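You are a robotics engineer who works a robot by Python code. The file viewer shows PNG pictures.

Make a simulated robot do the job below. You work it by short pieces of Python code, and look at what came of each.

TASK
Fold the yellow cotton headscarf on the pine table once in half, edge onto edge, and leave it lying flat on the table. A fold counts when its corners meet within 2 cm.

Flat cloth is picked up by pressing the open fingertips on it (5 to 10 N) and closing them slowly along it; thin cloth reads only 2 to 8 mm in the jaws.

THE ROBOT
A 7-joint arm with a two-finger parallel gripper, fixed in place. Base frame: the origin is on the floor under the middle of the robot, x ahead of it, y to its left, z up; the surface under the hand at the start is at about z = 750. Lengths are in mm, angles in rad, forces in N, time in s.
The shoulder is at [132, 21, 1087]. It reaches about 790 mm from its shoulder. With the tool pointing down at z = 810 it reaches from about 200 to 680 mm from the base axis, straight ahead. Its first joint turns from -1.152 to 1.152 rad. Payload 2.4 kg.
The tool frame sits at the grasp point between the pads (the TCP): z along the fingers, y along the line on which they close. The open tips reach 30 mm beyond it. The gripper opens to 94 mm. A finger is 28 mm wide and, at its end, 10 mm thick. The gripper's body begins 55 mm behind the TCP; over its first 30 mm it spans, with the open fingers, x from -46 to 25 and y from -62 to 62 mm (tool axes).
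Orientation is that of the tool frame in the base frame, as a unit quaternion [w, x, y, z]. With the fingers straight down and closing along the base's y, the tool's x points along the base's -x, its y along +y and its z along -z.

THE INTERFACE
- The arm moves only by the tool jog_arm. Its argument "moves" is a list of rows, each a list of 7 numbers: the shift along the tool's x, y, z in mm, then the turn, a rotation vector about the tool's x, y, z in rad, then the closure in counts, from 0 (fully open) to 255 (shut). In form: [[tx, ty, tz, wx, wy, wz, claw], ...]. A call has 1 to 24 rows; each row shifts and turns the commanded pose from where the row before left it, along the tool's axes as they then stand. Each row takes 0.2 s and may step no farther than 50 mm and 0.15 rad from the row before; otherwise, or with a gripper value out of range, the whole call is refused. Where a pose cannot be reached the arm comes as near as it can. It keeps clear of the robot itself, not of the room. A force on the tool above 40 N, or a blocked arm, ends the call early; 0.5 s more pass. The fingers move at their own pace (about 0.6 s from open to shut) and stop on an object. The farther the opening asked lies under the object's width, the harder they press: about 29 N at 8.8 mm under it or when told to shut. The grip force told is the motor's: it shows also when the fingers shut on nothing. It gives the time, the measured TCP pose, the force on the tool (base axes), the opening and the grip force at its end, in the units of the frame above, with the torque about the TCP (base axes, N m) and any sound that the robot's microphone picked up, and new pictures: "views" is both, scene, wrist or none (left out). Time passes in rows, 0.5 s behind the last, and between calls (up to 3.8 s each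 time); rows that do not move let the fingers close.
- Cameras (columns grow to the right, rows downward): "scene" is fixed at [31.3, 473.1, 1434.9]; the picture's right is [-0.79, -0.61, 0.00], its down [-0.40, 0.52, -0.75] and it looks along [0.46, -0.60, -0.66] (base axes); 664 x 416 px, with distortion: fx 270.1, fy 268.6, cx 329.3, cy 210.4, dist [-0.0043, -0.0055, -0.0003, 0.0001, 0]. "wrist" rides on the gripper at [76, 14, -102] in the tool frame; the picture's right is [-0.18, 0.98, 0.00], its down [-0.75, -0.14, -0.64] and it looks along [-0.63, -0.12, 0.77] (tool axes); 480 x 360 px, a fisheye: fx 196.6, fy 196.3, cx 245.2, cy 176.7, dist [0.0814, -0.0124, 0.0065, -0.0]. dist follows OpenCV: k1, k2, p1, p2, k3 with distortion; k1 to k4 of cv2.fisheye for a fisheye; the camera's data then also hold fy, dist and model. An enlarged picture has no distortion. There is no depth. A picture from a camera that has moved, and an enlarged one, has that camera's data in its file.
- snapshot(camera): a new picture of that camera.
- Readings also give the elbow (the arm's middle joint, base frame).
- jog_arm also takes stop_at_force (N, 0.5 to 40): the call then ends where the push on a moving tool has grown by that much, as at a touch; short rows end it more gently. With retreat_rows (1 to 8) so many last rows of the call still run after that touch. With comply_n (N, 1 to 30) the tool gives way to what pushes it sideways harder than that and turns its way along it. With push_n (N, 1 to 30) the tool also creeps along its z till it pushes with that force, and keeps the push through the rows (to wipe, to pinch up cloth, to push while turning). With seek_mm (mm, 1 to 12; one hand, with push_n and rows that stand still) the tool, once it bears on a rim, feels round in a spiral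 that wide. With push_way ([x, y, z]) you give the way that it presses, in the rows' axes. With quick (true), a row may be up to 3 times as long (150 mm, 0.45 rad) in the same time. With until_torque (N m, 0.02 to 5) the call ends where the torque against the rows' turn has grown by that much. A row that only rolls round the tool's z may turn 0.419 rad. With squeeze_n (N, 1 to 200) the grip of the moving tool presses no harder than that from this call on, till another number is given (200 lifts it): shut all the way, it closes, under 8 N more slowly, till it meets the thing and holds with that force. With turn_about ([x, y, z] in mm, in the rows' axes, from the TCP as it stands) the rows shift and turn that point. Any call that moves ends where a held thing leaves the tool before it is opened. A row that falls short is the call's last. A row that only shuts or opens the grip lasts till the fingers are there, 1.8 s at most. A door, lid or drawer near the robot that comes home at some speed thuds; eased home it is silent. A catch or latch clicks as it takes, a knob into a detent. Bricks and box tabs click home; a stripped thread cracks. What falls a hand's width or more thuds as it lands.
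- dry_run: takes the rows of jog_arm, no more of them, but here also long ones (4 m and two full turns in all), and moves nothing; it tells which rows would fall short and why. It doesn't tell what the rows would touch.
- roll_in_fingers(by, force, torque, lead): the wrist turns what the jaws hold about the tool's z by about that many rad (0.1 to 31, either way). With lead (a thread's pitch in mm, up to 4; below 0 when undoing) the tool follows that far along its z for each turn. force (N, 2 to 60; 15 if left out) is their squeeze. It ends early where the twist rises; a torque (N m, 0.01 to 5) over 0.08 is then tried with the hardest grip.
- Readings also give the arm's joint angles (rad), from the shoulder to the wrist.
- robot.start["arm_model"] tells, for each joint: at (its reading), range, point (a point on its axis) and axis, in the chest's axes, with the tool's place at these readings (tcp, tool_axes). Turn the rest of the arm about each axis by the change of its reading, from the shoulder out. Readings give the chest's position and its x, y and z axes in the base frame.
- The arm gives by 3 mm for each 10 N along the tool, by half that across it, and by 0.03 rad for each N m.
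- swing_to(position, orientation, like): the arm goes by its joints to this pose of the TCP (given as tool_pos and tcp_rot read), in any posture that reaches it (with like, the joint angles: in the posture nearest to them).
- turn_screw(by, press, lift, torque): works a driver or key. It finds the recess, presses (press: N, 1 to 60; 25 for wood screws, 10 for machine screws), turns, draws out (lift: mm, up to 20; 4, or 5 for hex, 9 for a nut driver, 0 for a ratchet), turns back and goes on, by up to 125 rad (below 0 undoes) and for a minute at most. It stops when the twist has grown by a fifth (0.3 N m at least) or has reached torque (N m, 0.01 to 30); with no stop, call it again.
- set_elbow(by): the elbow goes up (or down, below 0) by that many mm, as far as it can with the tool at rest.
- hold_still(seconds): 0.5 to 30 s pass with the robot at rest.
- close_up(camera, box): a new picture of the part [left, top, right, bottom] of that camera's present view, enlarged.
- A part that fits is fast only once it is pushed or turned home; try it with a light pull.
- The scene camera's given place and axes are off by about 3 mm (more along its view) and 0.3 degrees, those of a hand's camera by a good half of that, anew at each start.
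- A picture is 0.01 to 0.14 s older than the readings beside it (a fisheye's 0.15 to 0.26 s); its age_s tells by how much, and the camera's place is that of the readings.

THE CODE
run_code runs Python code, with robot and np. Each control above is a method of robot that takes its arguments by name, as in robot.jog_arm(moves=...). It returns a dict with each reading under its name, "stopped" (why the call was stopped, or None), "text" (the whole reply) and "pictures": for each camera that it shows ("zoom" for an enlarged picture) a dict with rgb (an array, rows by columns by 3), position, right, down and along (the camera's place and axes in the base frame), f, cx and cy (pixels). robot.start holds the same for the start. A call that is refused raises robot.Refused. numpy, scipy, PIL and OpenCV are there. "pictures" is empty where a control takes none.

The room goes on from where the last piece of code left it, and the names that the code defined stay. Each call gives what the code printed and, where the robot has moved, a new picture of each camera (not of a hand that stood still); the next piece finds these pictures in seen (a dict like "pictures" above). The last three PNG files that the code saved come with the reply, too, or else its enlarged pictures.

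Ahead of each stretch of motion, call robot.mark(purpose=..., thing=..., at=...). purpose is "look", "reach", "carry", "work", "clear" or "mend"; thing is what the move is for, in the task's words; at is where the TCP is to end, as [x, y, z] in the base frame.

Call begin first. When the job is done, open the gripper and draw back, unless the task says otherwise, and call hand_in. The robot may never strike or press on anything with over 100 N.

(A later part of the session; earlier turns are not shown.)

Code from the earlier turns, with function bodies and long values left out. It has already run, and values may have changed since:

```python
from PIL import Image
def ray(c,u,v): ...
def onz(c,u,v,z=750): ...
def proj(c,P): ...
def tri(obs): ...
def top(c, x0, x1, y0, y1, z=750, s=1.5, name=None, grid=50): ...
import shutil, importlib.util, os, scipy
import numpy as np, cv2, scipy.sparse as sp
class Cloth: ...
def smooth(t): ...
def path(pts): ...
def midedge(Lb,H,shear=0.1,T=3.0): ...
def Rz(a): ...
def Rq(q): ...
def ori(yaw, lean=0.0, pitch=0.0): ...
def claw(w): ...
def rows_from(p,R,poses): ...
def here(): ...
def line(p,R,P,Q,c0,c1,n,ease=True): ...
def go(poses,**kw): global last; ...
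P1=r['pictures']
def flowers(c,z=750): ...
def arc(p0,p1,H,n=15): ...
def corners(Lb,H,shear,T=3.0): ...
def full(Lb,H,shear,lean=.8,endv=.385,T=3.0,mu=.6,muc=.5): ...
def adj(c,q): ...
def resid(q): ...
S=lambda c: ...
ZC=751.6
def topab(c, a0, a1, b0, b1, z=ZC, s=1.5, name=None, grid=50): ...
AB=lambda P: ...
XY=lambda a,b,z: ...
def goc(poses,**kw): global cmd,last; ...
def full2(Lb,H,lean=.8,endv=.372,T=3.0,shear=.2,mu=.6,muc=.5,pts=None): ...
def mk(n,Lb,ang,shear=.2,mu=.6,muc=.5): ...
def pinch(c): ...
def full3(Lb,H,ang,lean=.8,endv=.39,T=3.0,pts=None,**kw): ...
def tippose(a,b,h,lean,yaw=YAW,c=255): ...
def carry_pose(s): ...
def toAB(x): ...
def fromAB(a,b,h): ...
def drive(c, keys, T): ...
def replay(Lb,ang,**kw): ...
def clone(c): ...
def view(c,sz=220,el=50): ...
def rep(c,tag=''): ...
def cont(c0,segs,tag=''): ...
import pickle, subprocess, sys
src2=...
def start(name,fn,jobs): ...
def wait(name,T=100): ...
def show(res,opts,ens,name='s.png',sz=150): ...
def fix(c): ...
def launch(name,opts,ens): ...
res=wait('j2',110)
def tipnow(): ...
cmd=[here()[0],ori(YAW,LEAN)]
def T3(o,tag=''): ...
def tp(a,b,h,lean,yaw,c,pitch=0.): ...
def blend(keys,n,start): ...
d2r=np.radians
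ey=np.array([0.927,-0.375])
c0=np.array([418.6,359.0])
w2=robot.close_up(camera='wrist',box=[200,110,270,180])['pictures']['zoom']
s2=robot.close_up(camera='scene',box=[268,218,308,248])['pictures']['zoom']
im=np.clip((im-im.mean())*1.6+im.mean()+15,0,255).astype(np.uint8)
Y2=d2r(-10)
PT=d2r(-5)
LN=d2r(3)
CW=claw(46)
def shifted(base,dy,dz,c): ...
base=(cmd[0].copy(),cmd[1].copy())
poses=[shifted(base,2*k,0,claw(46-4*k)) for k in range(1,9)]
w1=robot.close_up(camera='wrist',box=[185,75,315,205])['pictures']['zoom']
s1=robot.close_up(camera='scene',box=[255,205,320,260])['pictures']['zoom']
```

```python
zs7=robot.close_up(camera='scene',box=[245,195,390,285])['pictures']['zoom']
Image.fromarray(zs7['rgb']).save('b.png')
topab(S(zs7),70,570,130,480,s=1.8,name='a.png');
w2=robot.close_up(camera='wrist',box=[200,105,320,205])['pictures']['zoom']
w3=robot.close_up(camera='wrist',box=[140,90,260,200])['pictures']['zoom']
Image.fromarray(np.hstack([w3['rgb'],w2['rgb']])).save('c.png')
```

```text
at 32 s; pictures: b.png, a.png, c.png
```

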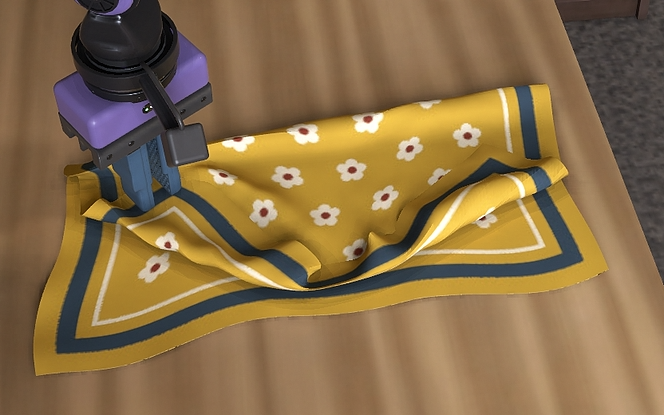

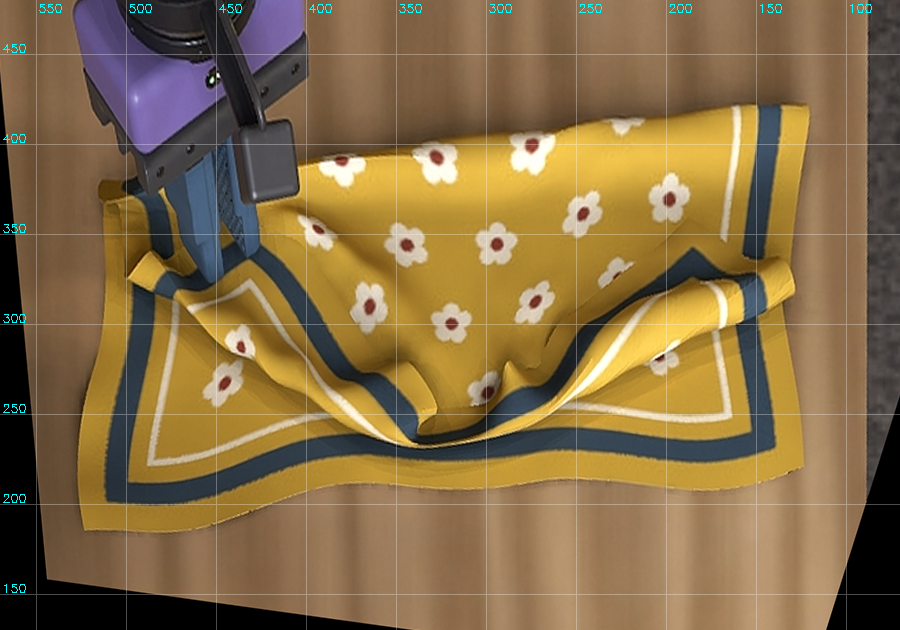

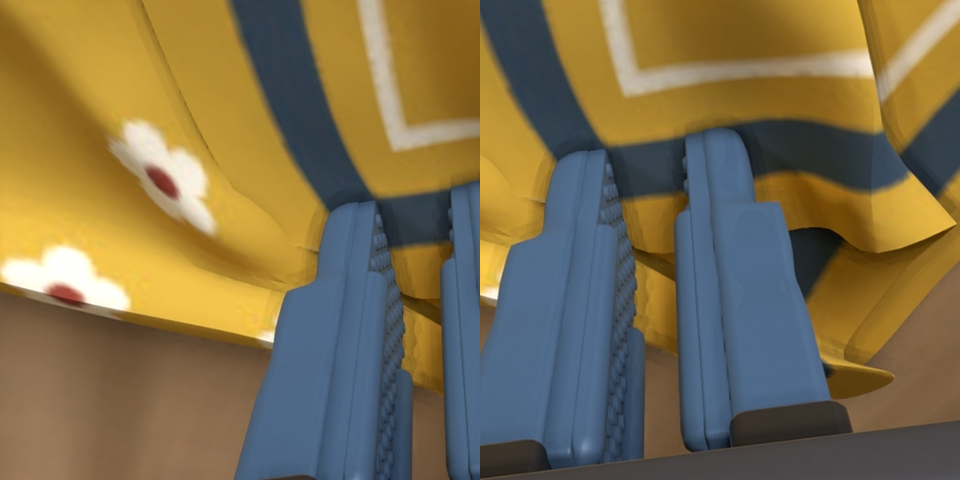

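```python
base=(cmd[0].copy(),cmd[1].copy())
poses=[shifted(base,0,dz,claw(14)) for dz in (5,12,22,32,38)]
robot.mark(purpose='mend',thing='yellow cotton headscarf',at=poses[-1][0].tolist())
r=goc(poses,views='both'); print(tipnow())
w1=robot.close_up(camera='wrist',box=[160,60,340,210])['pictures']['zoom']
s1=robot.close_up(camera='scene',box=[250,210,320,265])['pictures']['zoom']
zs8=robot.close_up(camera='scene',box=[245,195,390,285])['pictures']['zoom']
```

```text
stopped: None
time: 33.7
tool_pos: [557.1, 77.7, 821.6]
tcp_rot: [0.041, 0.088, 0.995, -0.028]
ft_force: [0.0, 0.0, 0.8]
wrist_torque: [0.01, 0.0, -0.02]
grip_width: 13.7
grip_force: 0.0
joint angles: [0.319, -0.627, 1.089, 1.496, -0.173, 0.508, 0.634]
elbow: [383.7, 39.7, 1229.2]
joints allow a turn about the tool's z of: [2.443, -3.665]
chest position: [0.1, 0.2, 1120.3]
chest axes: [[1.0, 0.0, 0.0], [0.0, 1.0, 0.0], [0.0, 0.0, 1.0]]
cmd [558.1  76.3 819.5] ab [448.9 339. ]
[449.2 341.9  40.1]
at 34 s; pictures: scene, wrist, 087_zoom.png, 088_zoom.png, 089_zoom.png
```

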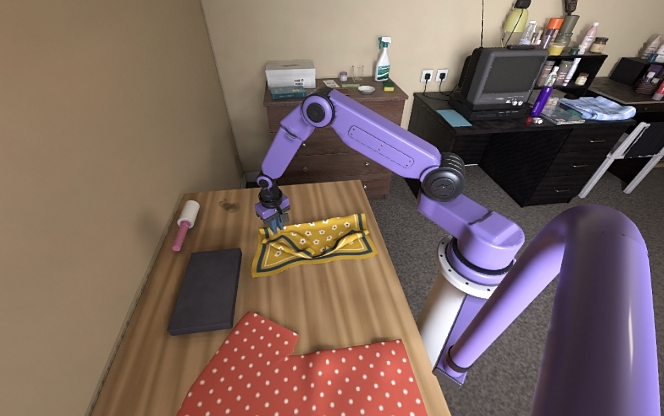

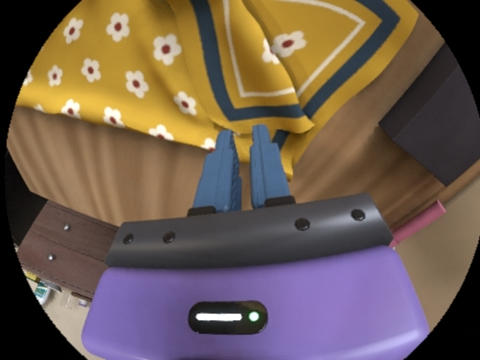

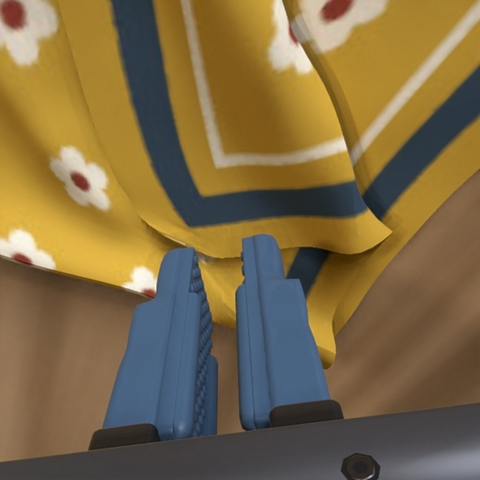

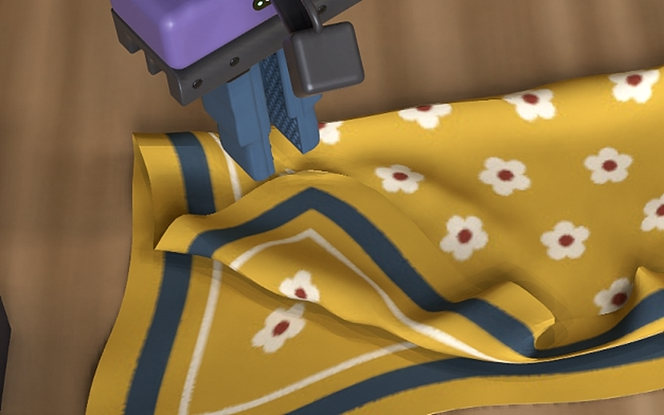

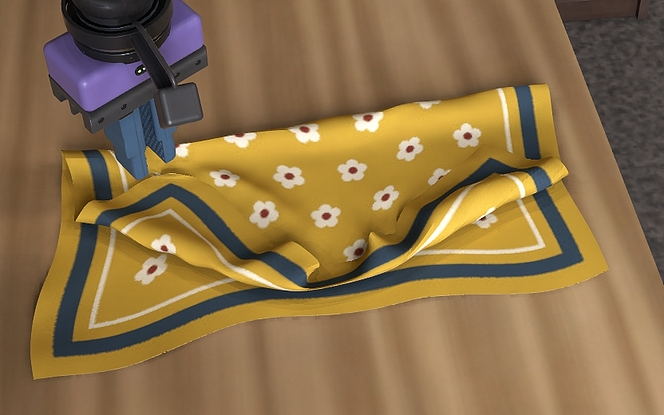

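```python
w2=robot.close_up(camera='wrist',box=[200,100,270,170])['pictures']['zoom']
s2=robot.close_up(camera='scene',box=[265,222,305,247])['pictures']['zoom']
def enh(im,k=1.5,fx=1.5):
    im=im.astype(float); m=im.mean((0,1)); im=np.clip((im-m)*k+m,0,255).astype(np.uint8)
    return cv2.resize(im,None,fx=fx,fy=fx,interpolation=cv2.INTER_CUBIC)
Image.fromarray(enh(w2['rgb'],1.2,1.7)).save('a.png')
Image.fromarray(enh(s2['rgb'],1.2,1.4)).save('b.png')
topab(S(zs8),70,570,130,480,s=1.8,name='c.png');
T3([(S(s1),311,187),(w1,187,226)],'blue')
T3([(S(s1),311,230),(w1,220,163)],'white')
T3([(S(s1),400,178),(w1,81,181)],'fl15')
T3([(S(s1),154,249),(w1,392,234)],'mouth')
```

```text
blue [433.6 349.5] -0.4 [0.1 0.1]
white [434.4 320.1] 2.1 [0.8 0.8]
fl15 [391.7 347.6] 1.9 [0.3 0.3]
mouth [503.9 314.4] 6.9 [0.9 0.9]
at 34 s; pictures: a.png, b.png, c.png
```

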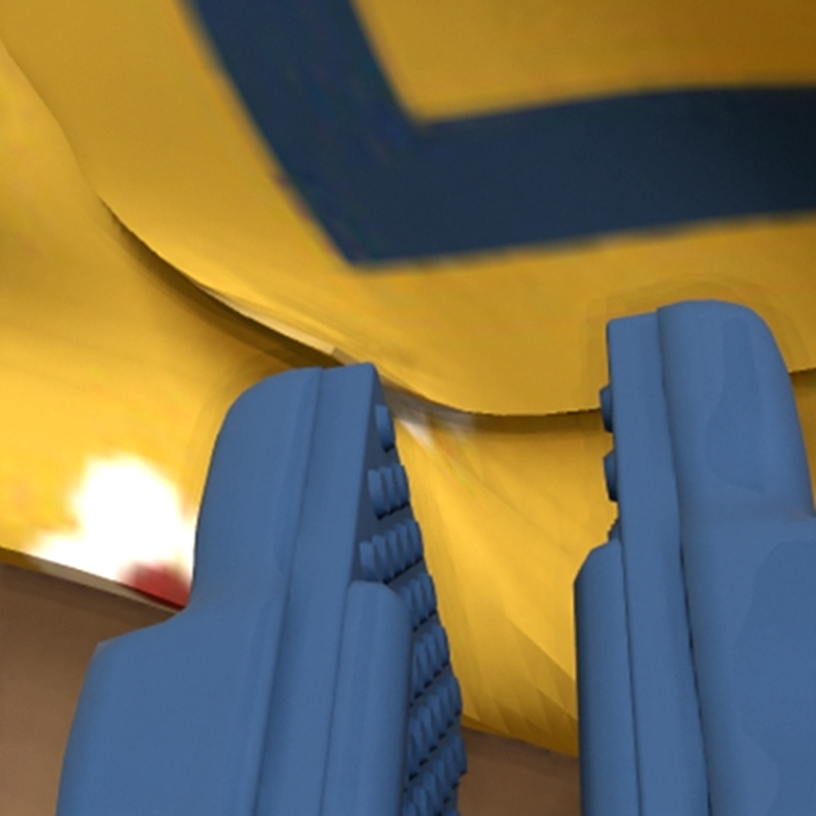

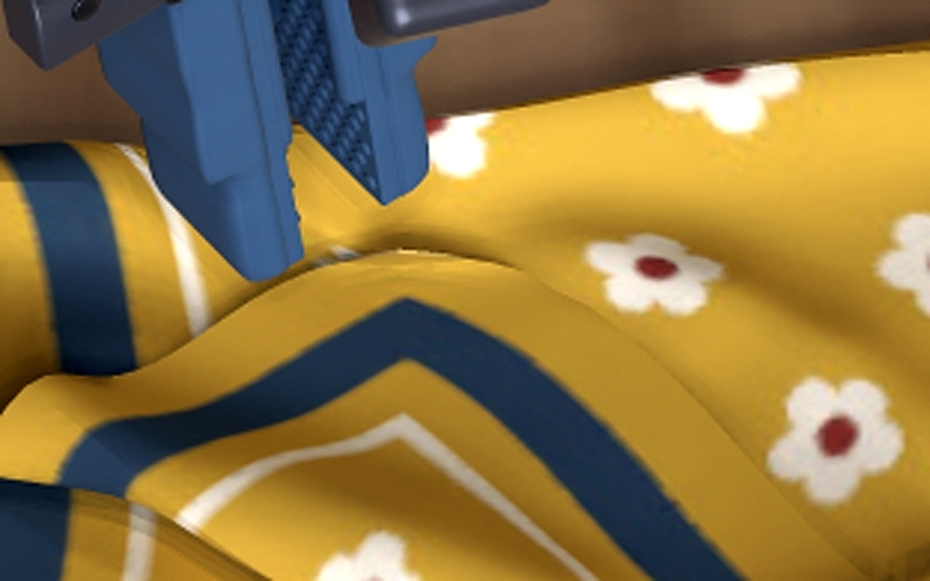

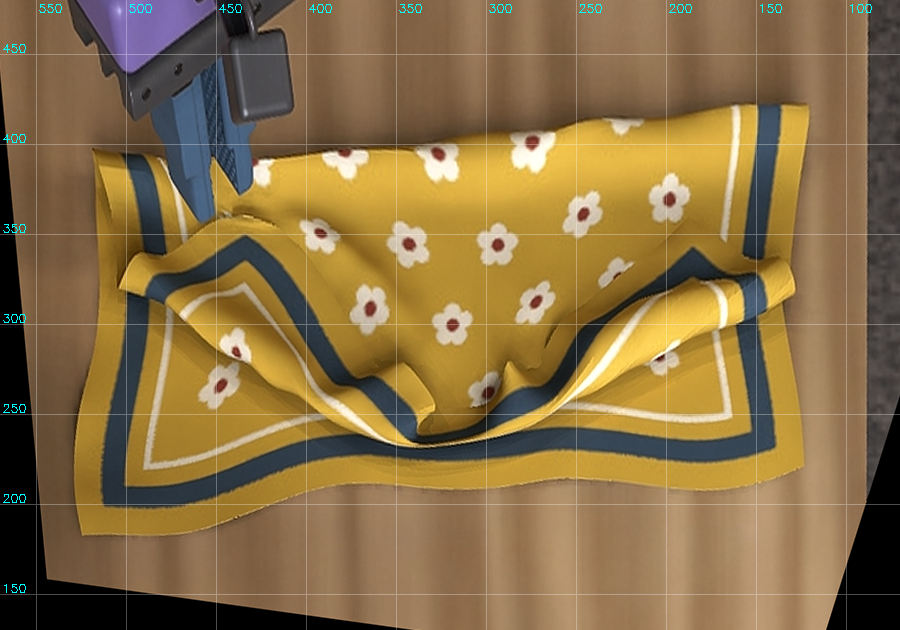

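```python
src3=src2.replace("if __name__=='__main__':",r'''
from scipy.spatial.transform import Rotation as Rot
def frame(lean,phi,pitch):
    # sim axes: X=+a, Y=-b (forward). phi: heading of tool +y from forward toward +a
    ey=np.array([np.sin(phi),np.cos(phi),0]);ez=np.array([0,0,-1.]);ex=np.cross(ey,ez)
    return np.c_[ex,ey,ez]@Rot.from_rotvec([lean,0,0]).as_matrix()@Rot.from_rotvec([0,pitch,0]).as_matrix()
def hand(c,keys,T,muf=1.0,r=.001):
    # keys: a,b,h,lean,phi,pitch,width
    keys=np.array(keys,float);N=int(T/c.dt);K=PchipInterpolator(np.linspace(0,1,len(keys)),keys)(np.linspace(0,1,N+1))
    P=np.c_[(K[:,0]-126)/1e3,(607-K[:,1])/1e3,K[:,2]/1e3];W=K[:,6]/1e3
    idx=np.linspace(0,N,101);Rk=np.array([frame(*K[int(i),3:6]) for i in idx]).reshape(101,9)
    Rs=np.stack([np.interp(np.arange(N+1),idx,Rk[:,j]) for j in range(9)],1).reshape(-1,3,3)
    n=c.n**2;E=c.E[:2*c.n*(c.n-1)];m=len(E)
    SM=sp.vstack([sp.eye(n),sp.csr_matrix((np.full(2*m,.5),(np.r_[np.arange(m),np.arange(m)],E.T.ravel())),shape=(m,n))]).tocsr()
    st={'k':0};hs=np.array([.014,.005,.03])
    def hk(s):
        k=st['k'];st['k']+=1;R=Rs[k]
        if k%20==0:
            q=np.where(np.abs((SM@s.x-P[k])@R-[0,0,-.025]).__lt__([.022,W[k]/2+.018,.033]).all(1))[0]
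            st['M']=SM[q].toarray() if len(q) else None
            if len(q):
                st['u']=np.where(st['M'].any(0))[0];st['M']=st['M'][:,st['u']]
        M=st['M']
        if M is None: return
        u=st['u'];X=M@s.x[u];Lc=(X-P[k])@R
        for sg in (-1,1):
            L=Lc-[0,sg*(W[k]/2+.005),-.03];Q=np.abs(L)-hs+.001
            o=np.maximum(Q,0);do=np.sqrt(dot(o,o));d=do+np.minimum(Q.max(1),0)-.001
            ok=np.where(d<r)[0]
            if not len(ok): continue
            nl=np.where(do[ok,None]>1e-9,o[ok]/(do[ok,None]+1e-12),np.eye(3)[Q[ok].argmax(1)])*np.sign(L[ok]);nn=nl@R.T
            vb=((P[k+1]-P[k])+Lc[ok]@(Rs[k+1]-R).T+R[:,1]*sg*(W[k+1]-W[k])/2)/s.dt
            rv=M[ok]@s.v[u]-vb;vn=dot(rv,nn)
            jn=np.maximum(0,(r-d[ok])*.04/s.dt-.25*vn);vt=rv-vn[:,None]*nn;sv=np.sqrt(dot(vt,vt))+1e-9
            s.v[u]+=M[ok].T@(jn[:,None]*nn-(np.minimum(muf*jn,.45*sv)/sv)[:,None]*vt)
    c.hook=hk;c.run(T);c.hook=None
def act(job):
    c,segs,kw=job;c=clone(c);xs=[];c.pin=np.array([],int)
    for keys,T in segs:
        if keys is None: c.run(T)
        else: hand(c,keys,T,**kw)
        xs.append(c.x.copy())
    return c,xs
if __name__=='__main__':''')
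open('sim2.py','w').write(src3)
lows=[res[i][0] for i in range(4)]
def launch2(name,opts,ens,**kw):
    if os.getcwd() not in sys.path: sys.path.insert(0,os.getcwd())
    start(name,'act',[(fix(c),sg(c),kw) for sg in opts.values() for c in ens])
def geo(c,side='C'):
    tip=c.at([(400,0)] if side=='C' else [(0,0)])[0]; tgt=c.at([(400,400)] if side=='C' else [(0,400)])[0]
    e=(tgt-tip)[:2]; D=np.linalg.norm(e); e/=D; return tip[:2],e,D,np.arctan2(e[0],-e[1])
def wipe(h,w=2.,s0=18,side='C'):
    def f(c):
        t,e,D,phi=geo(c,side); k=lambda s,hh:[*(t+e*s),hh,0,phi,0,w]
        return [([k(s0,30),k(s0,h)],.4),([k(s0,h),k(D*.4,h)],.9),([k(D*.4,h),k(D*.7,h)],.7),([k(D*.7,h),k(D+10,h),k(D+30,30)],1.),(None,.3)]
    return f
def pinchB(W,h1,side='C'):
    def f(c):
        t,e,D,phi=geo(c,side); ln=-np.arctan((h1-3.)/W)
        k=lambda w,dh=0:[*(t+e*(w/2-3)),3.+(h1-3.)*w/2/W+dh,ln,phi,0,w]
        kk=lambda s,hh,l:[*(t+e*s),hh,l,phi,0,3.5]
        return [([k(W,30),k(W)],.4),([k(W),k(3.5,1.5)],1.3),([k(3.5,1.5),kk(10,25,ln),kk(D*.4,45,.4)],.9),([kk(D*.4,45,.4),kk(D*.7,30,.7),kk(D-W,14,.7)],.9),(None,.4)]
    return f
opts={'wipe5':wipe(5),'wipe8':wipe(8),'pinch55':pinchB(55,6),'pinch70':pinchB(70,8)}
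ens2=[lows[1],lows[3]]
launch2('j3',opts,ens2); res3=wait('j3',110)
if res3: show(res3,opts,ens2,sz=140)
```

```text
wipe5 D-A [-6.6 -7.4] C-B [-0.7  9.2] mid [318.2 173.    0. ] A [120.1 204.3] hmax 16
wipe5 D-A [-6.3 -8.6] C-B [-0.3  1.3] mid [318.2 168.4  -0. ] A [120.1 203.9] hmax 17
wipe8 D-A [-6.  -7.1] C-B [-82.4 119. ] mid [319.  174.1  -0. ] A [120.1 204.3] hmax 23
wipe8 D-A [-1.7 50.9] C-B [-9.1 99.2] mid [312.4 264.2  16.2] A [120.1 203.9] hmax 26
pinch55 D-A [ 50.8 134.6] C-B [-129.5  183.6] mid [325.5 241.5   4.7] A [120.1 204.3] hmax 35
pinch55 D-A [ 0.8 51. ] C-B [-5.4 79.2] mid [322.6 242.    4.8] A [120.1 203.9] hmax 18
pinch70 D-A [ 50.7 134.7] C-B [-130.1  183.9] mid [325.2 241.1   4.6] A [120.1 204.3] hmax 34
pinch70 D-A [-1.1 50.4] C-B [-116.3  196.9] mid [324.3 243.7   4.7] A [120.1 203.9] hmax 30
at 34 s; pictures: s.png
```

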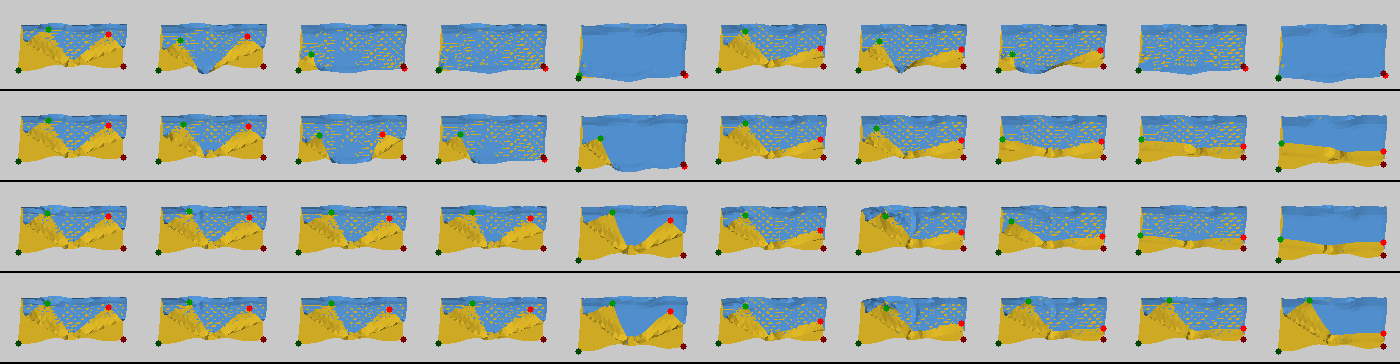

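```python
opts={'h3.2':wipe(3.2),'h4.2':wipe(4.2),'h6':wipe(6),'h4.5w14':wipe(4.5,14,24)}
ens2=[lows[0],lows[1],lows[2],lows[3]]
launch2('j4',opts,ens2,muf=.7); res4=wait('j4',115)
if res4: show(res4,opts,ens2,sz=130)
```

```text
not yet
at 34 s; pictures: none, as the robot has not moved
```

```python
res4=wait('j4',115)
if res4: show(res4,opts,ens2,sz=130)
```

```text
h3.2 D-A [ 54.8 152.4] C-B [-10.6  90.7] mid [323.2 248.1   7.9] A [120.1 204.1] hmax 22
h3.2 D-A [-5.5 -6.9] C-B [0.7 0.9] mid [318.9 171.2   0. ] A [120.1 204.3] hmax 16
h3.2 D-A [ 28.9 117.3] C-B [-13.8  81.9] mid [324.3 238.7   4.4] A [120.1 204.1] hmax 25
h3.2 D-A [-8.5 -7.3] C-B [-3.3 -7.9] mid [315.2 165.7   0. ] A [120.1 203.9] hmax 17
h4.2 D-A [ 55.6 153.1] C-B [-9.3 95.9] mid [324.2 249.3   4.2] A [120.1 204.1] hmax 22
h4.2 D-A [-6.5 -7.1] C-B [-0.3 -1. ] mid [317.9 171.8   0. ] A [120.1 204.3] hmax 16
h4.2 D-A [ 30.3 118.4] C-B [-5.8 53.9] mid [324.7 236.8   6. ] A [120.1 204.1] hmax 21
h4.2 D-A [-8.2 -7.2] C-B [-2.5 -2.5] mid [315.9 166.9   0. ] A [120.1 203.9] hmax 17
h6 D-A [ 53.9 153. ] C-B [-13.3 103.4] mid [324.1 251.3   4.5] A [120.1 204.1] hmax 21
h6 D-A [-7.1 -6.5] C-B [-1.   8.8] mid [317.7 173.9   0. ] A [120.1 204.3] hmax 16
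h6 D-A [ 31.  107.2] C-B [-8.8 -4.2] mid [326.8 229.2  16.4] A [120.1 204.1] hmax 30
h6 D-A [ 0.1 51.1] C-B [-5.8 67.1] mid [322.4 237.3   4.6] A [120.1 203.9] hmax 18
h4.5w14 D-A [ 54.8 152.6] C-B [-11.5  99.4] mid [323.9 249.6   4.6] A [120.1 204.1] hmax 22
h4.5w14 D-A [-7.3 -6.7] C-B [-1.1  0.6] mid [317.  171.8   0. ] A [120.1 204.3] hmax 16
h4.5w14 D-A [ 27.9 117.1] C-B [-13.3  80.1] mid [323.9 239.5   4.7] A [120.1 204.1] hmax 25
h4.5w14 D-A [-8.5 -6.8] C-B [-3. -2.] mid [315.6 167.7   0. ] A [120.1 203.9] hmax 17
at 34 s; pictures: s.png
```

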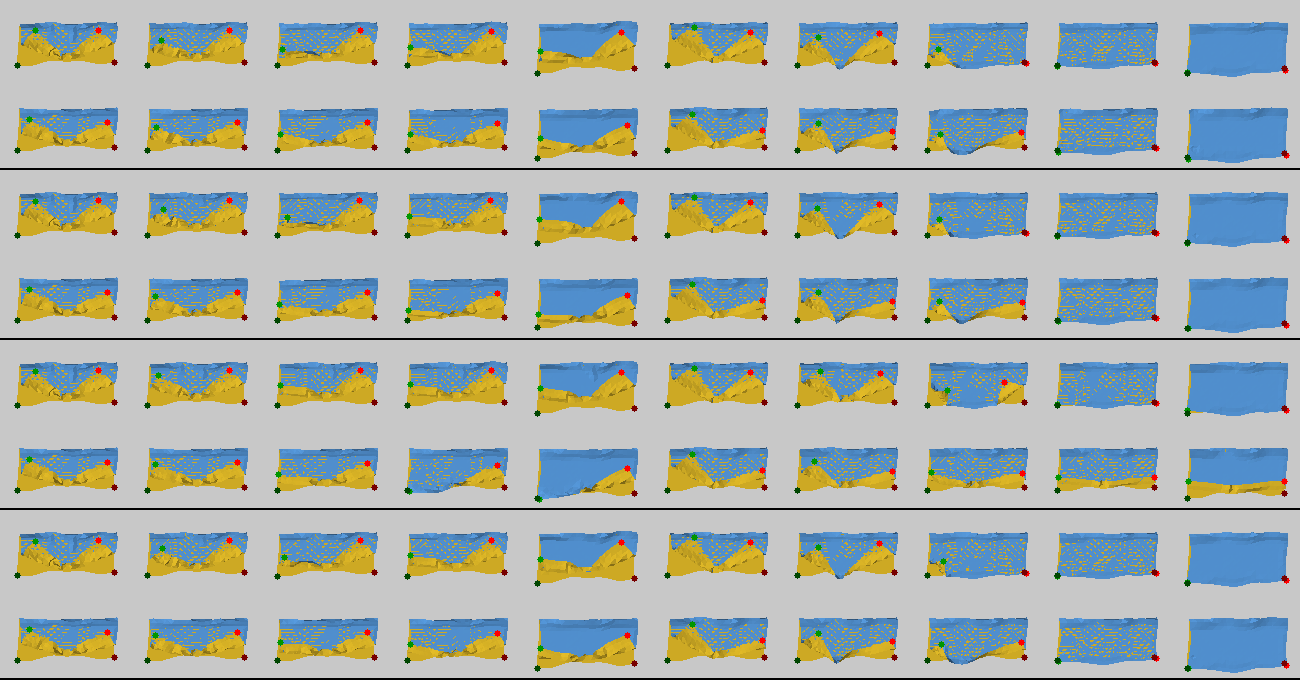

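```python
eS=np.array([0.459,-0.888]); rim=np.array([434,359.]); YS=d2r(17.7); CS=claw(14)
st=[449.2,342,38,LN,Y2,CS,PT]
s0=rim+eS*22
poses=blend([[*(s0*.6+np.array([449.2,342])*.4),28,d2r(1.5),d2r(6),CS,d2r(-2.5)],[*s0,12,0,YS,CS,0]],5,st)
poses+=[tp(*s0,5,0,YS,CS),tp(*s0,2.2,0,YS,CS)]
poses+=[tp(*(rim+eS*s),1.9,0,YS,CS) for s in (26,34,44,54,64,72,77)]
robot.mark(purpose='work',thing='yellow cotton headscarf',at=tp(*(rim+eS*205),2,0,YS,CS)[0].tolist())
r=goc(poses,views='both'); print(tipnow())
w1=robot.close_up(camera='wrist',box=[150,50,350,210])['pictures']['zoom']
zs8=robot.close_up(camera='scene',box=[245,195,390,285])['pictures']['zoom']
```

```text
stopped: None
time: 36.8
tool_pos: [536.9, 126.7, 784.1]
tcp_rot: [0.001, -0.154, 0.988, -0.001]
ft_force: [-1.2, -0.1, 0.8]
wrist_torque: [0.05, 0.03, 0.01]
grip_width: 13.7
grip_force: 0.1
joint angles: [0.276, -0.658, 1.197, 1.415, -0.003, 0.529, 0.073]
elbow: [390.0, 66.5, 1200.5]
joints allow a turn about the tool's z of: [2.967, -3.142]
chest position: [0.1, 0.2, 1120.3]
chest axes: [[1.0, 0.0, 0.0], [0.0, 1.0, 0.0], [0.0, 0.0, 1.0]]
cmd [537.4 126.4 783.5] ab [469.2 290.1]
[469.2 290.1   2.5]
at 37 s; pictures: scene, wrist, 094_zoom.png, 095_zoom.png
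```

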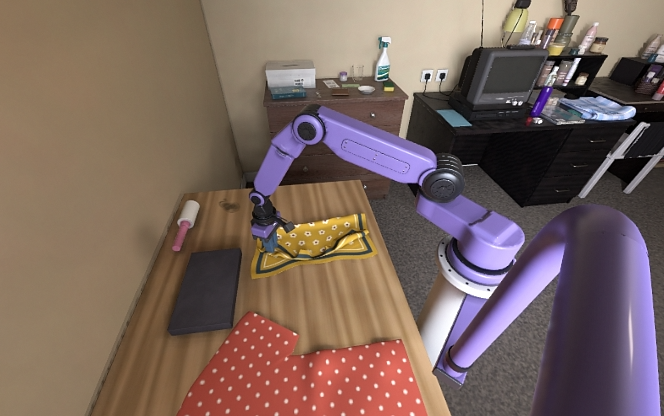

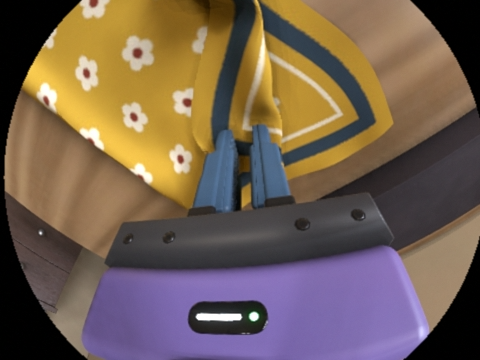

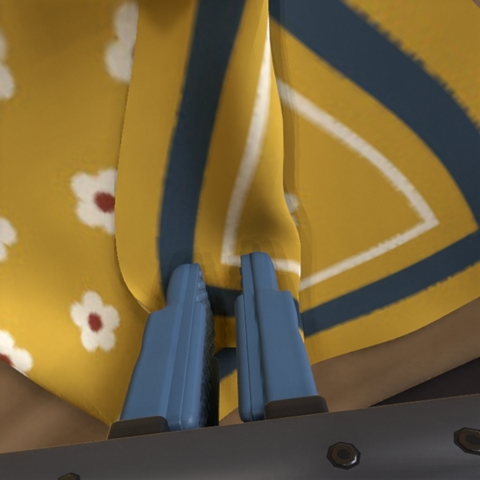

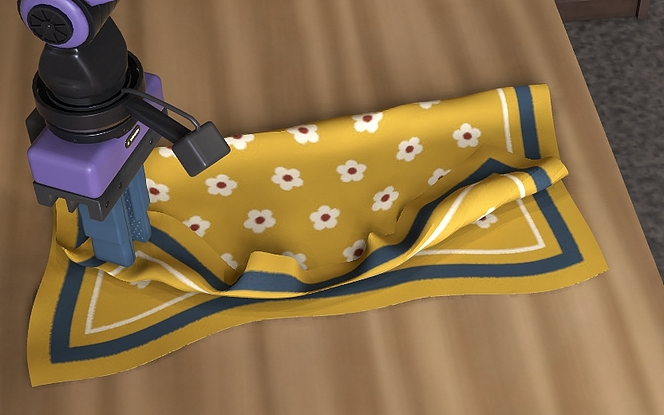

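```python
poses=[tp(*(rim+eS*s),2.1,0,YS,CS) for s in (82,91,102,113,124,134,141,145)]
r=goc(poses,views='both'); print(tipnow())
w1=robot.close_up(camera='wrist',box=[150,50,350,210])['pictures']['zoom']
zs8=robot.close_up(camera='scene',box=[240,200,385,290])['pictures']['zoom']
```

```text
stopped: None
time: 38.7
tool_pos: [516.3, 191.0, 785.2]
tcp_rot: [0.0, -0.154, 0.988, -0.001]
ft_force: [0.2, -0.8, -0.2]
wrist_torque: [-0.02, -0.01, -0.03]
grip_width: 13.7
grip_force: 0.1
joint angles: [0.222, -0.742, 1.21, 1.384, -0.003, 0.55, 0.213]
elbow: [376.1, 110.5, 1197.0]
joints allow a turn about the tool's z of: [2.793, -3.142]
chest position: [0.1, 0.2, 1120.3]
chest axes: [[1.0, 0.0, 0.0], [0.0, 1.0, 0.0], [0.0, 0.0, 1.0]]
cmd [516.8 191.1 783.7] ab [500.1 230. ]
[500.1 230.1   3.6]
at 39 s; pictures: scene, wrist, 098_zoom.png, 099_zoom.png
```

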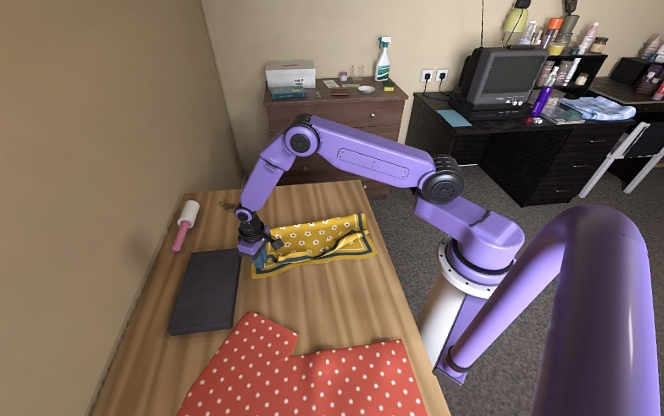

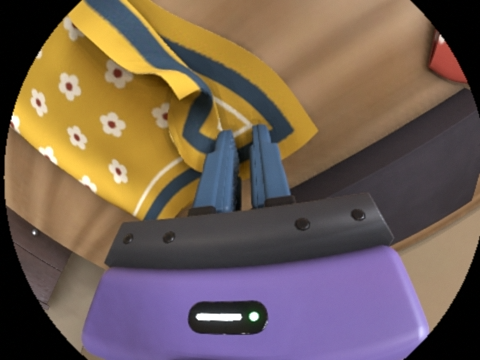

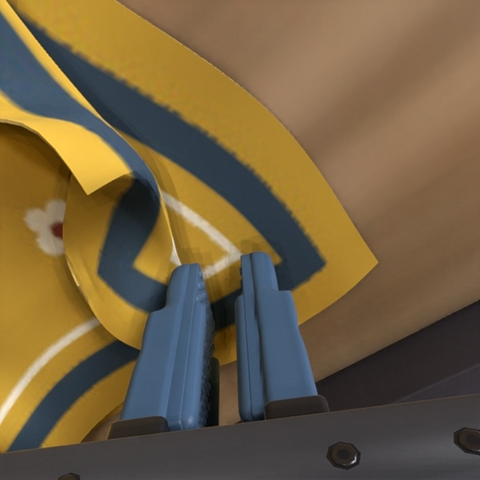

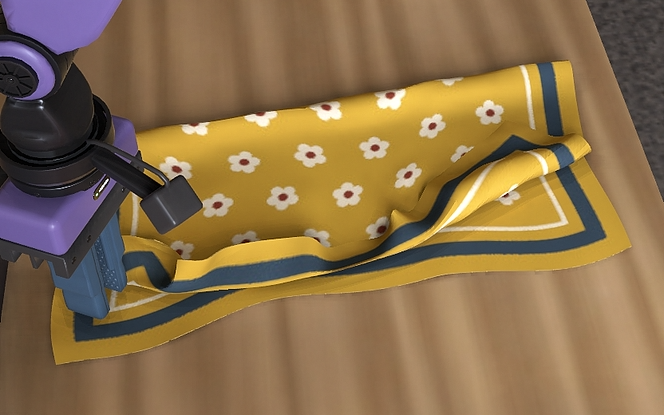

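```python
w2=robot.close_up(camera='wrist',box=[60,0,250,190])['pictures']['zoom']
s1=robot.close_up(camera='scene',box=[248,235,323,283])['pictures']['zoom']
Image.fromarray(enh(w2['rgb'],1,1.6)).save('a.png')
Image.fromarray(enh(s1['rgb'],1,1.4)).save('b.png')
topab(S(zs8),70,570,130,480,s=1.8,name='c.png');
```

```text
at 39 s; pictures: a.png, b.png, c.png
```

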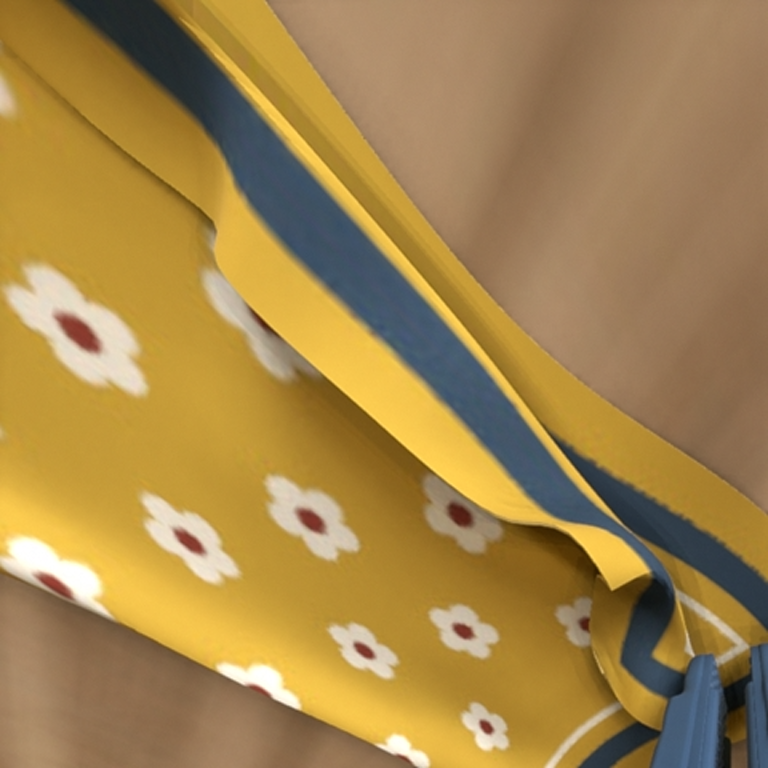

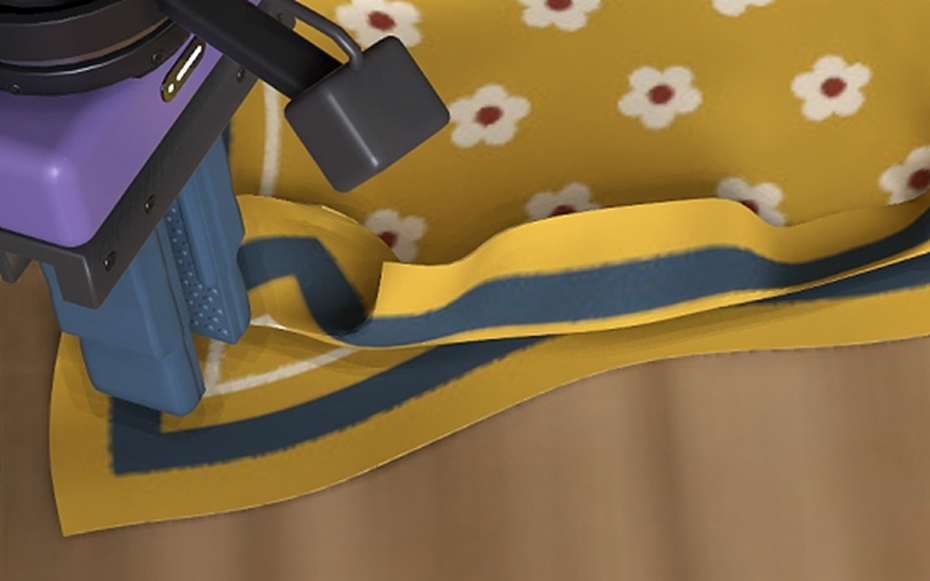

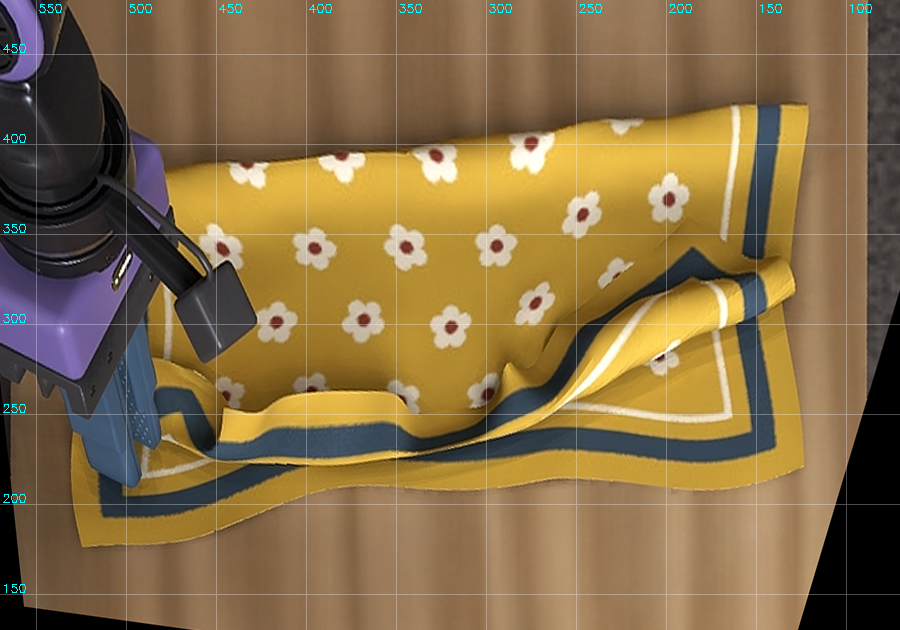

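```python
T3([(S(s1),384/1.4,262/1.4),(w2,611/1.6,590/1.6)],'frill')
T3([(S(s1),738/1.4,200/1.4),(w2,218/1.6,268/1.6)],'bend')
T3([(S(s1),319/1.4,239/1.4),(w2,621/1.6,662/1.6)],'blue')
T3([(S(s1),62/1.4,536/1.4),(w1,378,264)],'B')
T3([(S(s1),489/1.4,115/1.4),(w2,463/1.6,631/1.6)],'fl10')
def push(a,h,h2,b1=165):
    def f(c):
        phi=.2;k=lambda b,hh:[a+(295-b)*.2,b,hh,0,phi,0,14]
        return [([k(305,35),k(305,h)],.3),([k(305,h),k(245,h)],.8),([k(245,h),k(205,h2)],.6),([k(205,h2),k(b1,h2+5),k(b1-10,35)],.7),(None,.4)]
    return f
opts={'a445h5':push(445,5,8),'a445h9':push(445,9,10),'a470h4':push(470,4,7)}
ens2=[res4[i][0] for i in (4,6,11,14)]
launch2('j5',opts,ens2,muf=.9); res5=wait('j5',110)
if res5: show(res5,opts,ens2,sz=130)
```

```text
frill [441.6 233.1] 23.3 [0.9 0.9]
bend [349.1 248.3] 16.6 [1.5 1.5]
blue [464.5 270.2] -9.0 [0.4 0.4]
B [525.6 176.8] -0.4 [0.9 0.9]
fl10 [415.7 296.9] 6.5 [1.5 1.5]
a445h5 D-A [ 52.6 145.1] C-B [-6.   0.1] mid [326.2 238.7   5.3] A [120.1 204.1] hmax 23
a445h5 D-A [62.  57.3] C-B [-3.2 -6.7] mid [315.8 176.3  -0. ] A [120.1 204.1] hmax 33
a445h5 D-A [ -5.8 -11.4] C-B [0.3 4.4] mid [319.2 167.    0. ] A [120.1 203.8] hmax 17
a445h5 D-A [ 28.  100.3] C-B [-10.1 -10.5] mid [326.1 225.8  17.3] A [120.1 204.1] hmax 21
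a445h9 D-A [ 44.7 147.3] C-B [-12.2  93.7] mid [322.1 248.2   4.1] A [120.1 204.1] hmax 23
a445h9 D-A [ 31.5 103.2] C-B [-7.4 -7.1] mid [321.4 210.6  22.1] A [120.1 204.1] hmax 22
a445h9 D-A [-0.  48.1] C-B [-5.6 66.3] mid [322.8 236.    4.6] A [120.1 203.9] hmax 18
a445h9 D-A [ 28.1 100.7] C-B [-9.3 -9.6] mid [323.4 219.3  21.1] A [120.1 204.1] hmax 22
a470h4 D-A [ 51.7 145.1] C-B [-7.2 -1.8] mid [325.3 238.8   5.3] A [120.1 204.1] hmax 23
a470h4 D-A [45.7 95. ] C-B [-3.6 -5.5] mid [317.5 178.3   4.5] A [120.1 204.1] hmax 27
a470h4 D-A [ -6.1 -11.5] C-B [-0.   3.3] mid [318.8 167.    0. ] A [120.1 203.9] hmax 17
a470h4 D-A [28.2 99.4] C-B [-7.7 -9. ] mid [323.3 217.4  21.5] A [120.1 204.1] hmax 24
at 39 s; pictures: s.png
```

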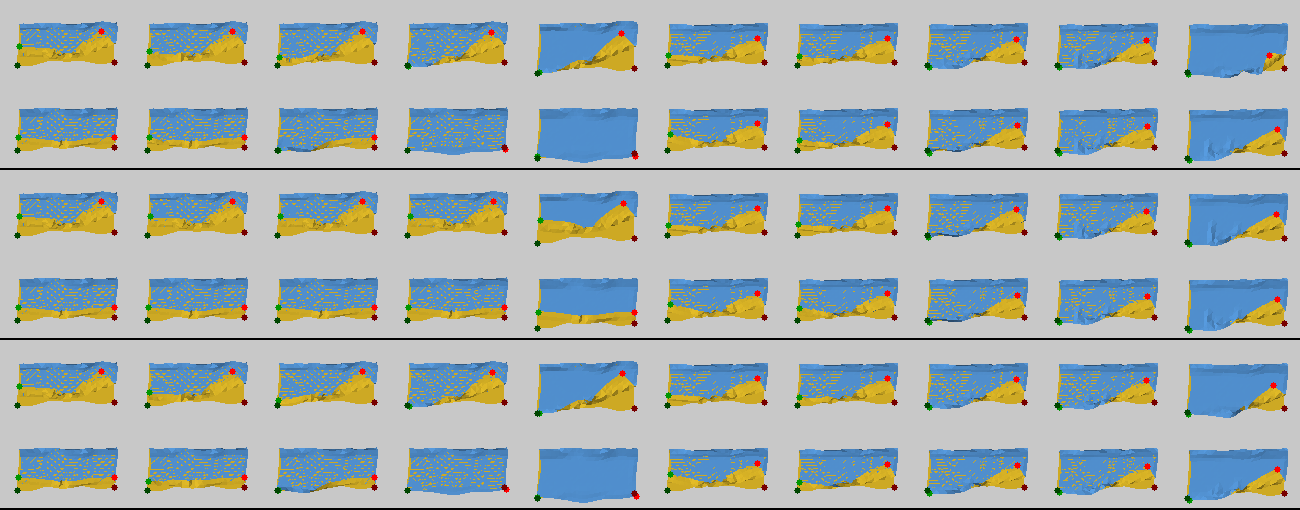

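```python
YP=d2r(35)
st=[*(rim+eS*145),2.1,0,YS,CS,0]
poses=blend([[498,231,24,0,YS,CS,0],[480,246,42,0,d2r(24),CS,0],[448,276,38,0,d2r(32),CS,0],[433,290,18,0,YP,CS,0],[433,284,4.5,0,YP,CS,0]],11,st)
poses+=[tp(433+(284-b)*.176,b,h,0,YP,CS) for b,h in [(274,3.5),(262,3.5),(249,3.5),(236,3.8),(223,4.5),(210,5),(197,5.5),(184,7),(172,12),(163,24),(159,40)]]
robot.mark(purpose='work',thing='yellow cotton headscarf',at=poses[-1][0].tolist())
r=goc(poses,views='both'); print(tipnow())
w1=robot.close_up(camera='wrist',box=[80,20,320,220])['pictures']['zoom']
zs9=robot.close_up(camera='scene',box=[240,200,385,290])['pictures']['zoom']
```

```text
stopped: None
time: 43.6
tool_pos: [435.1, 209.8, 821.5]
tcp_rot: [0.001, -0.298, 0.954, 0.0]
ft_force: [0.2, 0.2, 0.2]
wrist_torque: [-0.03, 0.03, -0.01]
grip_width: 13.7
grip_force: 0.1
joint angles: [0.234, -0.906, 0.993, 1.747, 0.002, 0.398, 0.066]
elbow: [332.2, 130.4, 1255.0]
joints allow a turn about the tool's z of: [2.967, -2.967]
chest position: [0.1, 0.2, 1120.3]
chest axes: [[1.0, 0.0, 0.0], [0.0, 1.0, 0.0], [0.0, 0.0, 1.0]]
cmd [434.2 209.3 821.6] ab [456.  159.3]
[456.1 159.3  39.9]
at 44 s; pictures: scene, wrist, 104_zoom.png, 105_zoom.png
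```

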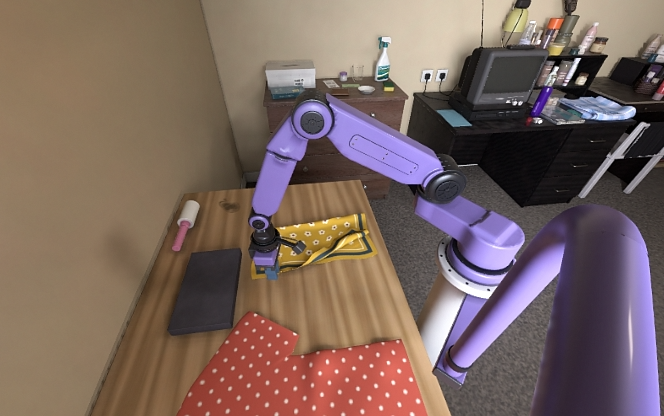

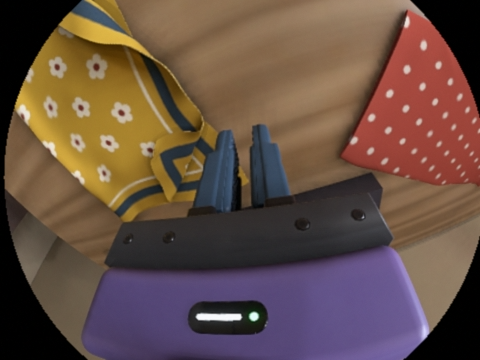

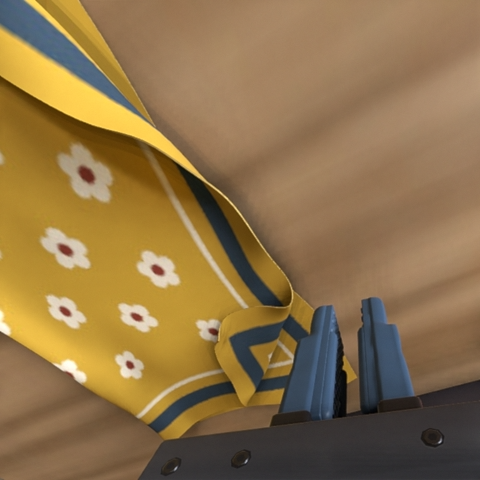

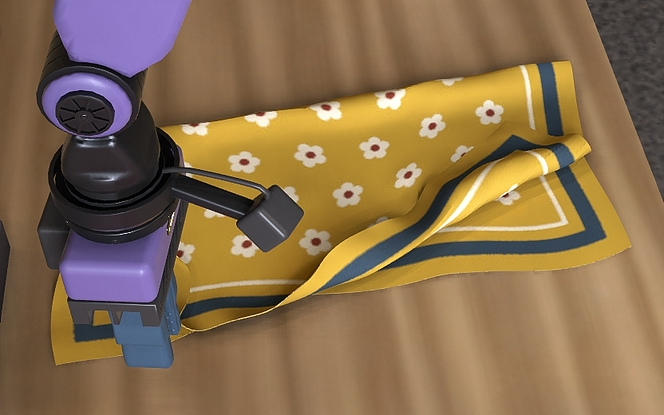

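```python
w2=robot.close_up(camera='wrist',box=[135,115,235,215])['pictures']['zoom']
w3=robot.close_up(camera='wrist',box=[20,0,220,200])['pictures']['zoom']
Image.fromarray(enh(w2['rgb'],1.1,1.8)).save('a.png')
Image.fromarray(enh(w3['rgb'],1,1.5)).save('b.png')
topab(P1['wrist'] if False else r['pictures']['wrist'],330,570,130,400,z=ZC+4,s=3,name='c.png',grid=20);
```

```text
at 44 s; pictures: a.png, b.png, c.png
```

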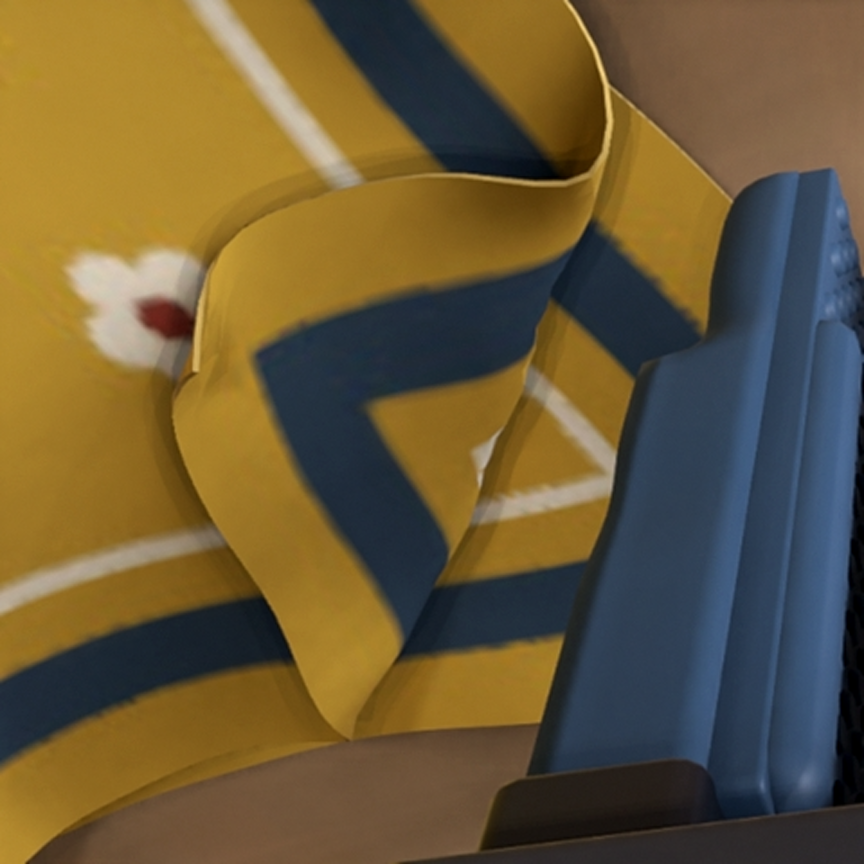

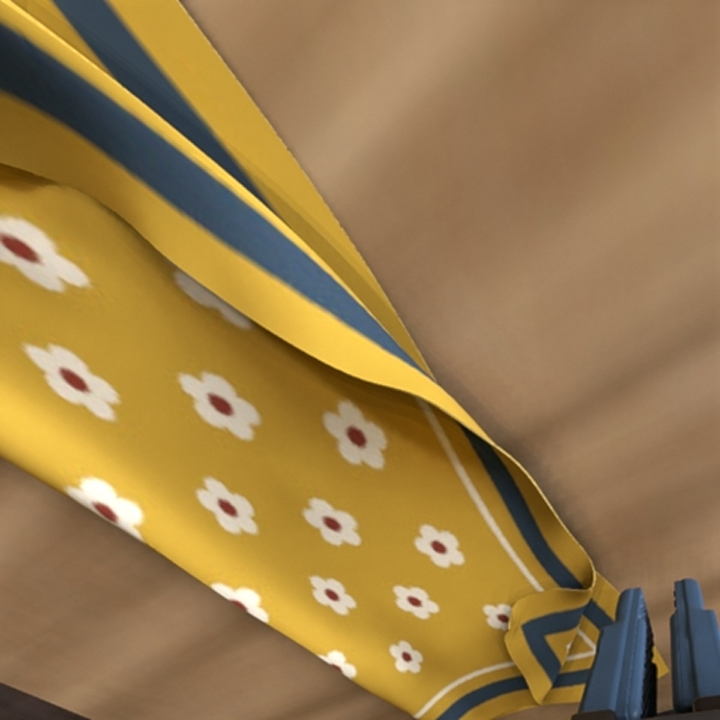

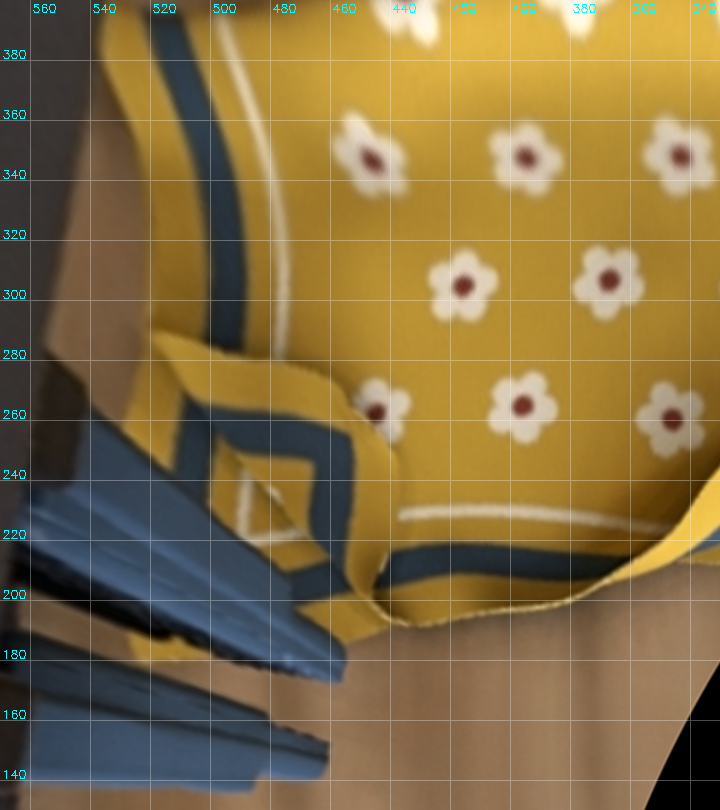

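```python
YE=d2r(-10); eE=np.array([.819,-.574]); e0=np.array([438,242.])
st=[433+(284-159)*.176,159,40,0,YP,CS,0]
poses=blend([[444,190,46,0,d2r(22),CS,0],[424,238,42,0,d2r(1),CS,0],[*(e0-eE*28),26,0,YE,CS,0]],8,st)
robot.mark(purpose='work',thing='yellow cotton headscarf',at=tp(*(e0+eE*115),10,0,YE,CS)[0].tolist())
wprev=w2
r=goc(poses,views='both'); print(tipnow())
w1=robot.close_up(camera='wrist',box=[220,60,380,220])['pictures']['zoom']
s1=robot.close_up(camera='scene',box=[245,235,320,285])['pictures']['zoom']
```

```text
stopped: None
time: 45.6
tool_pos: [476.3, 111.3, 806.9]
tcp_rot: [0.0, 0.088, 0.996, 0.0]
ft_force: [-0.4, -0.1, -0.5]
wrist_torque: [0.03, 0.04, -0.01]
grip_width: 13.7
grip_force: 0.1
joint angles: [0.353, -0.778, 1.031, 1.745, -0.002, 0.365, 0.602]
elbow: [364.5, 62.4, 1249.1]
joints allow a turn about the tool's z of: [2.443, -3.665]
chest position: [0.1, 0.2, 1120.3]
chest axes: [[1.0, 0.0, 0.0], [0.0, 1.0, 0.0], [0.0, 0.0, 1.0]]
cmd [476.  111.  807.6] ab [415.5 258.1]
[415.5 258.1  25.3]
at 46 s; pictures: scene, wrist, 110_zoom.png, 111_zoom.png
```

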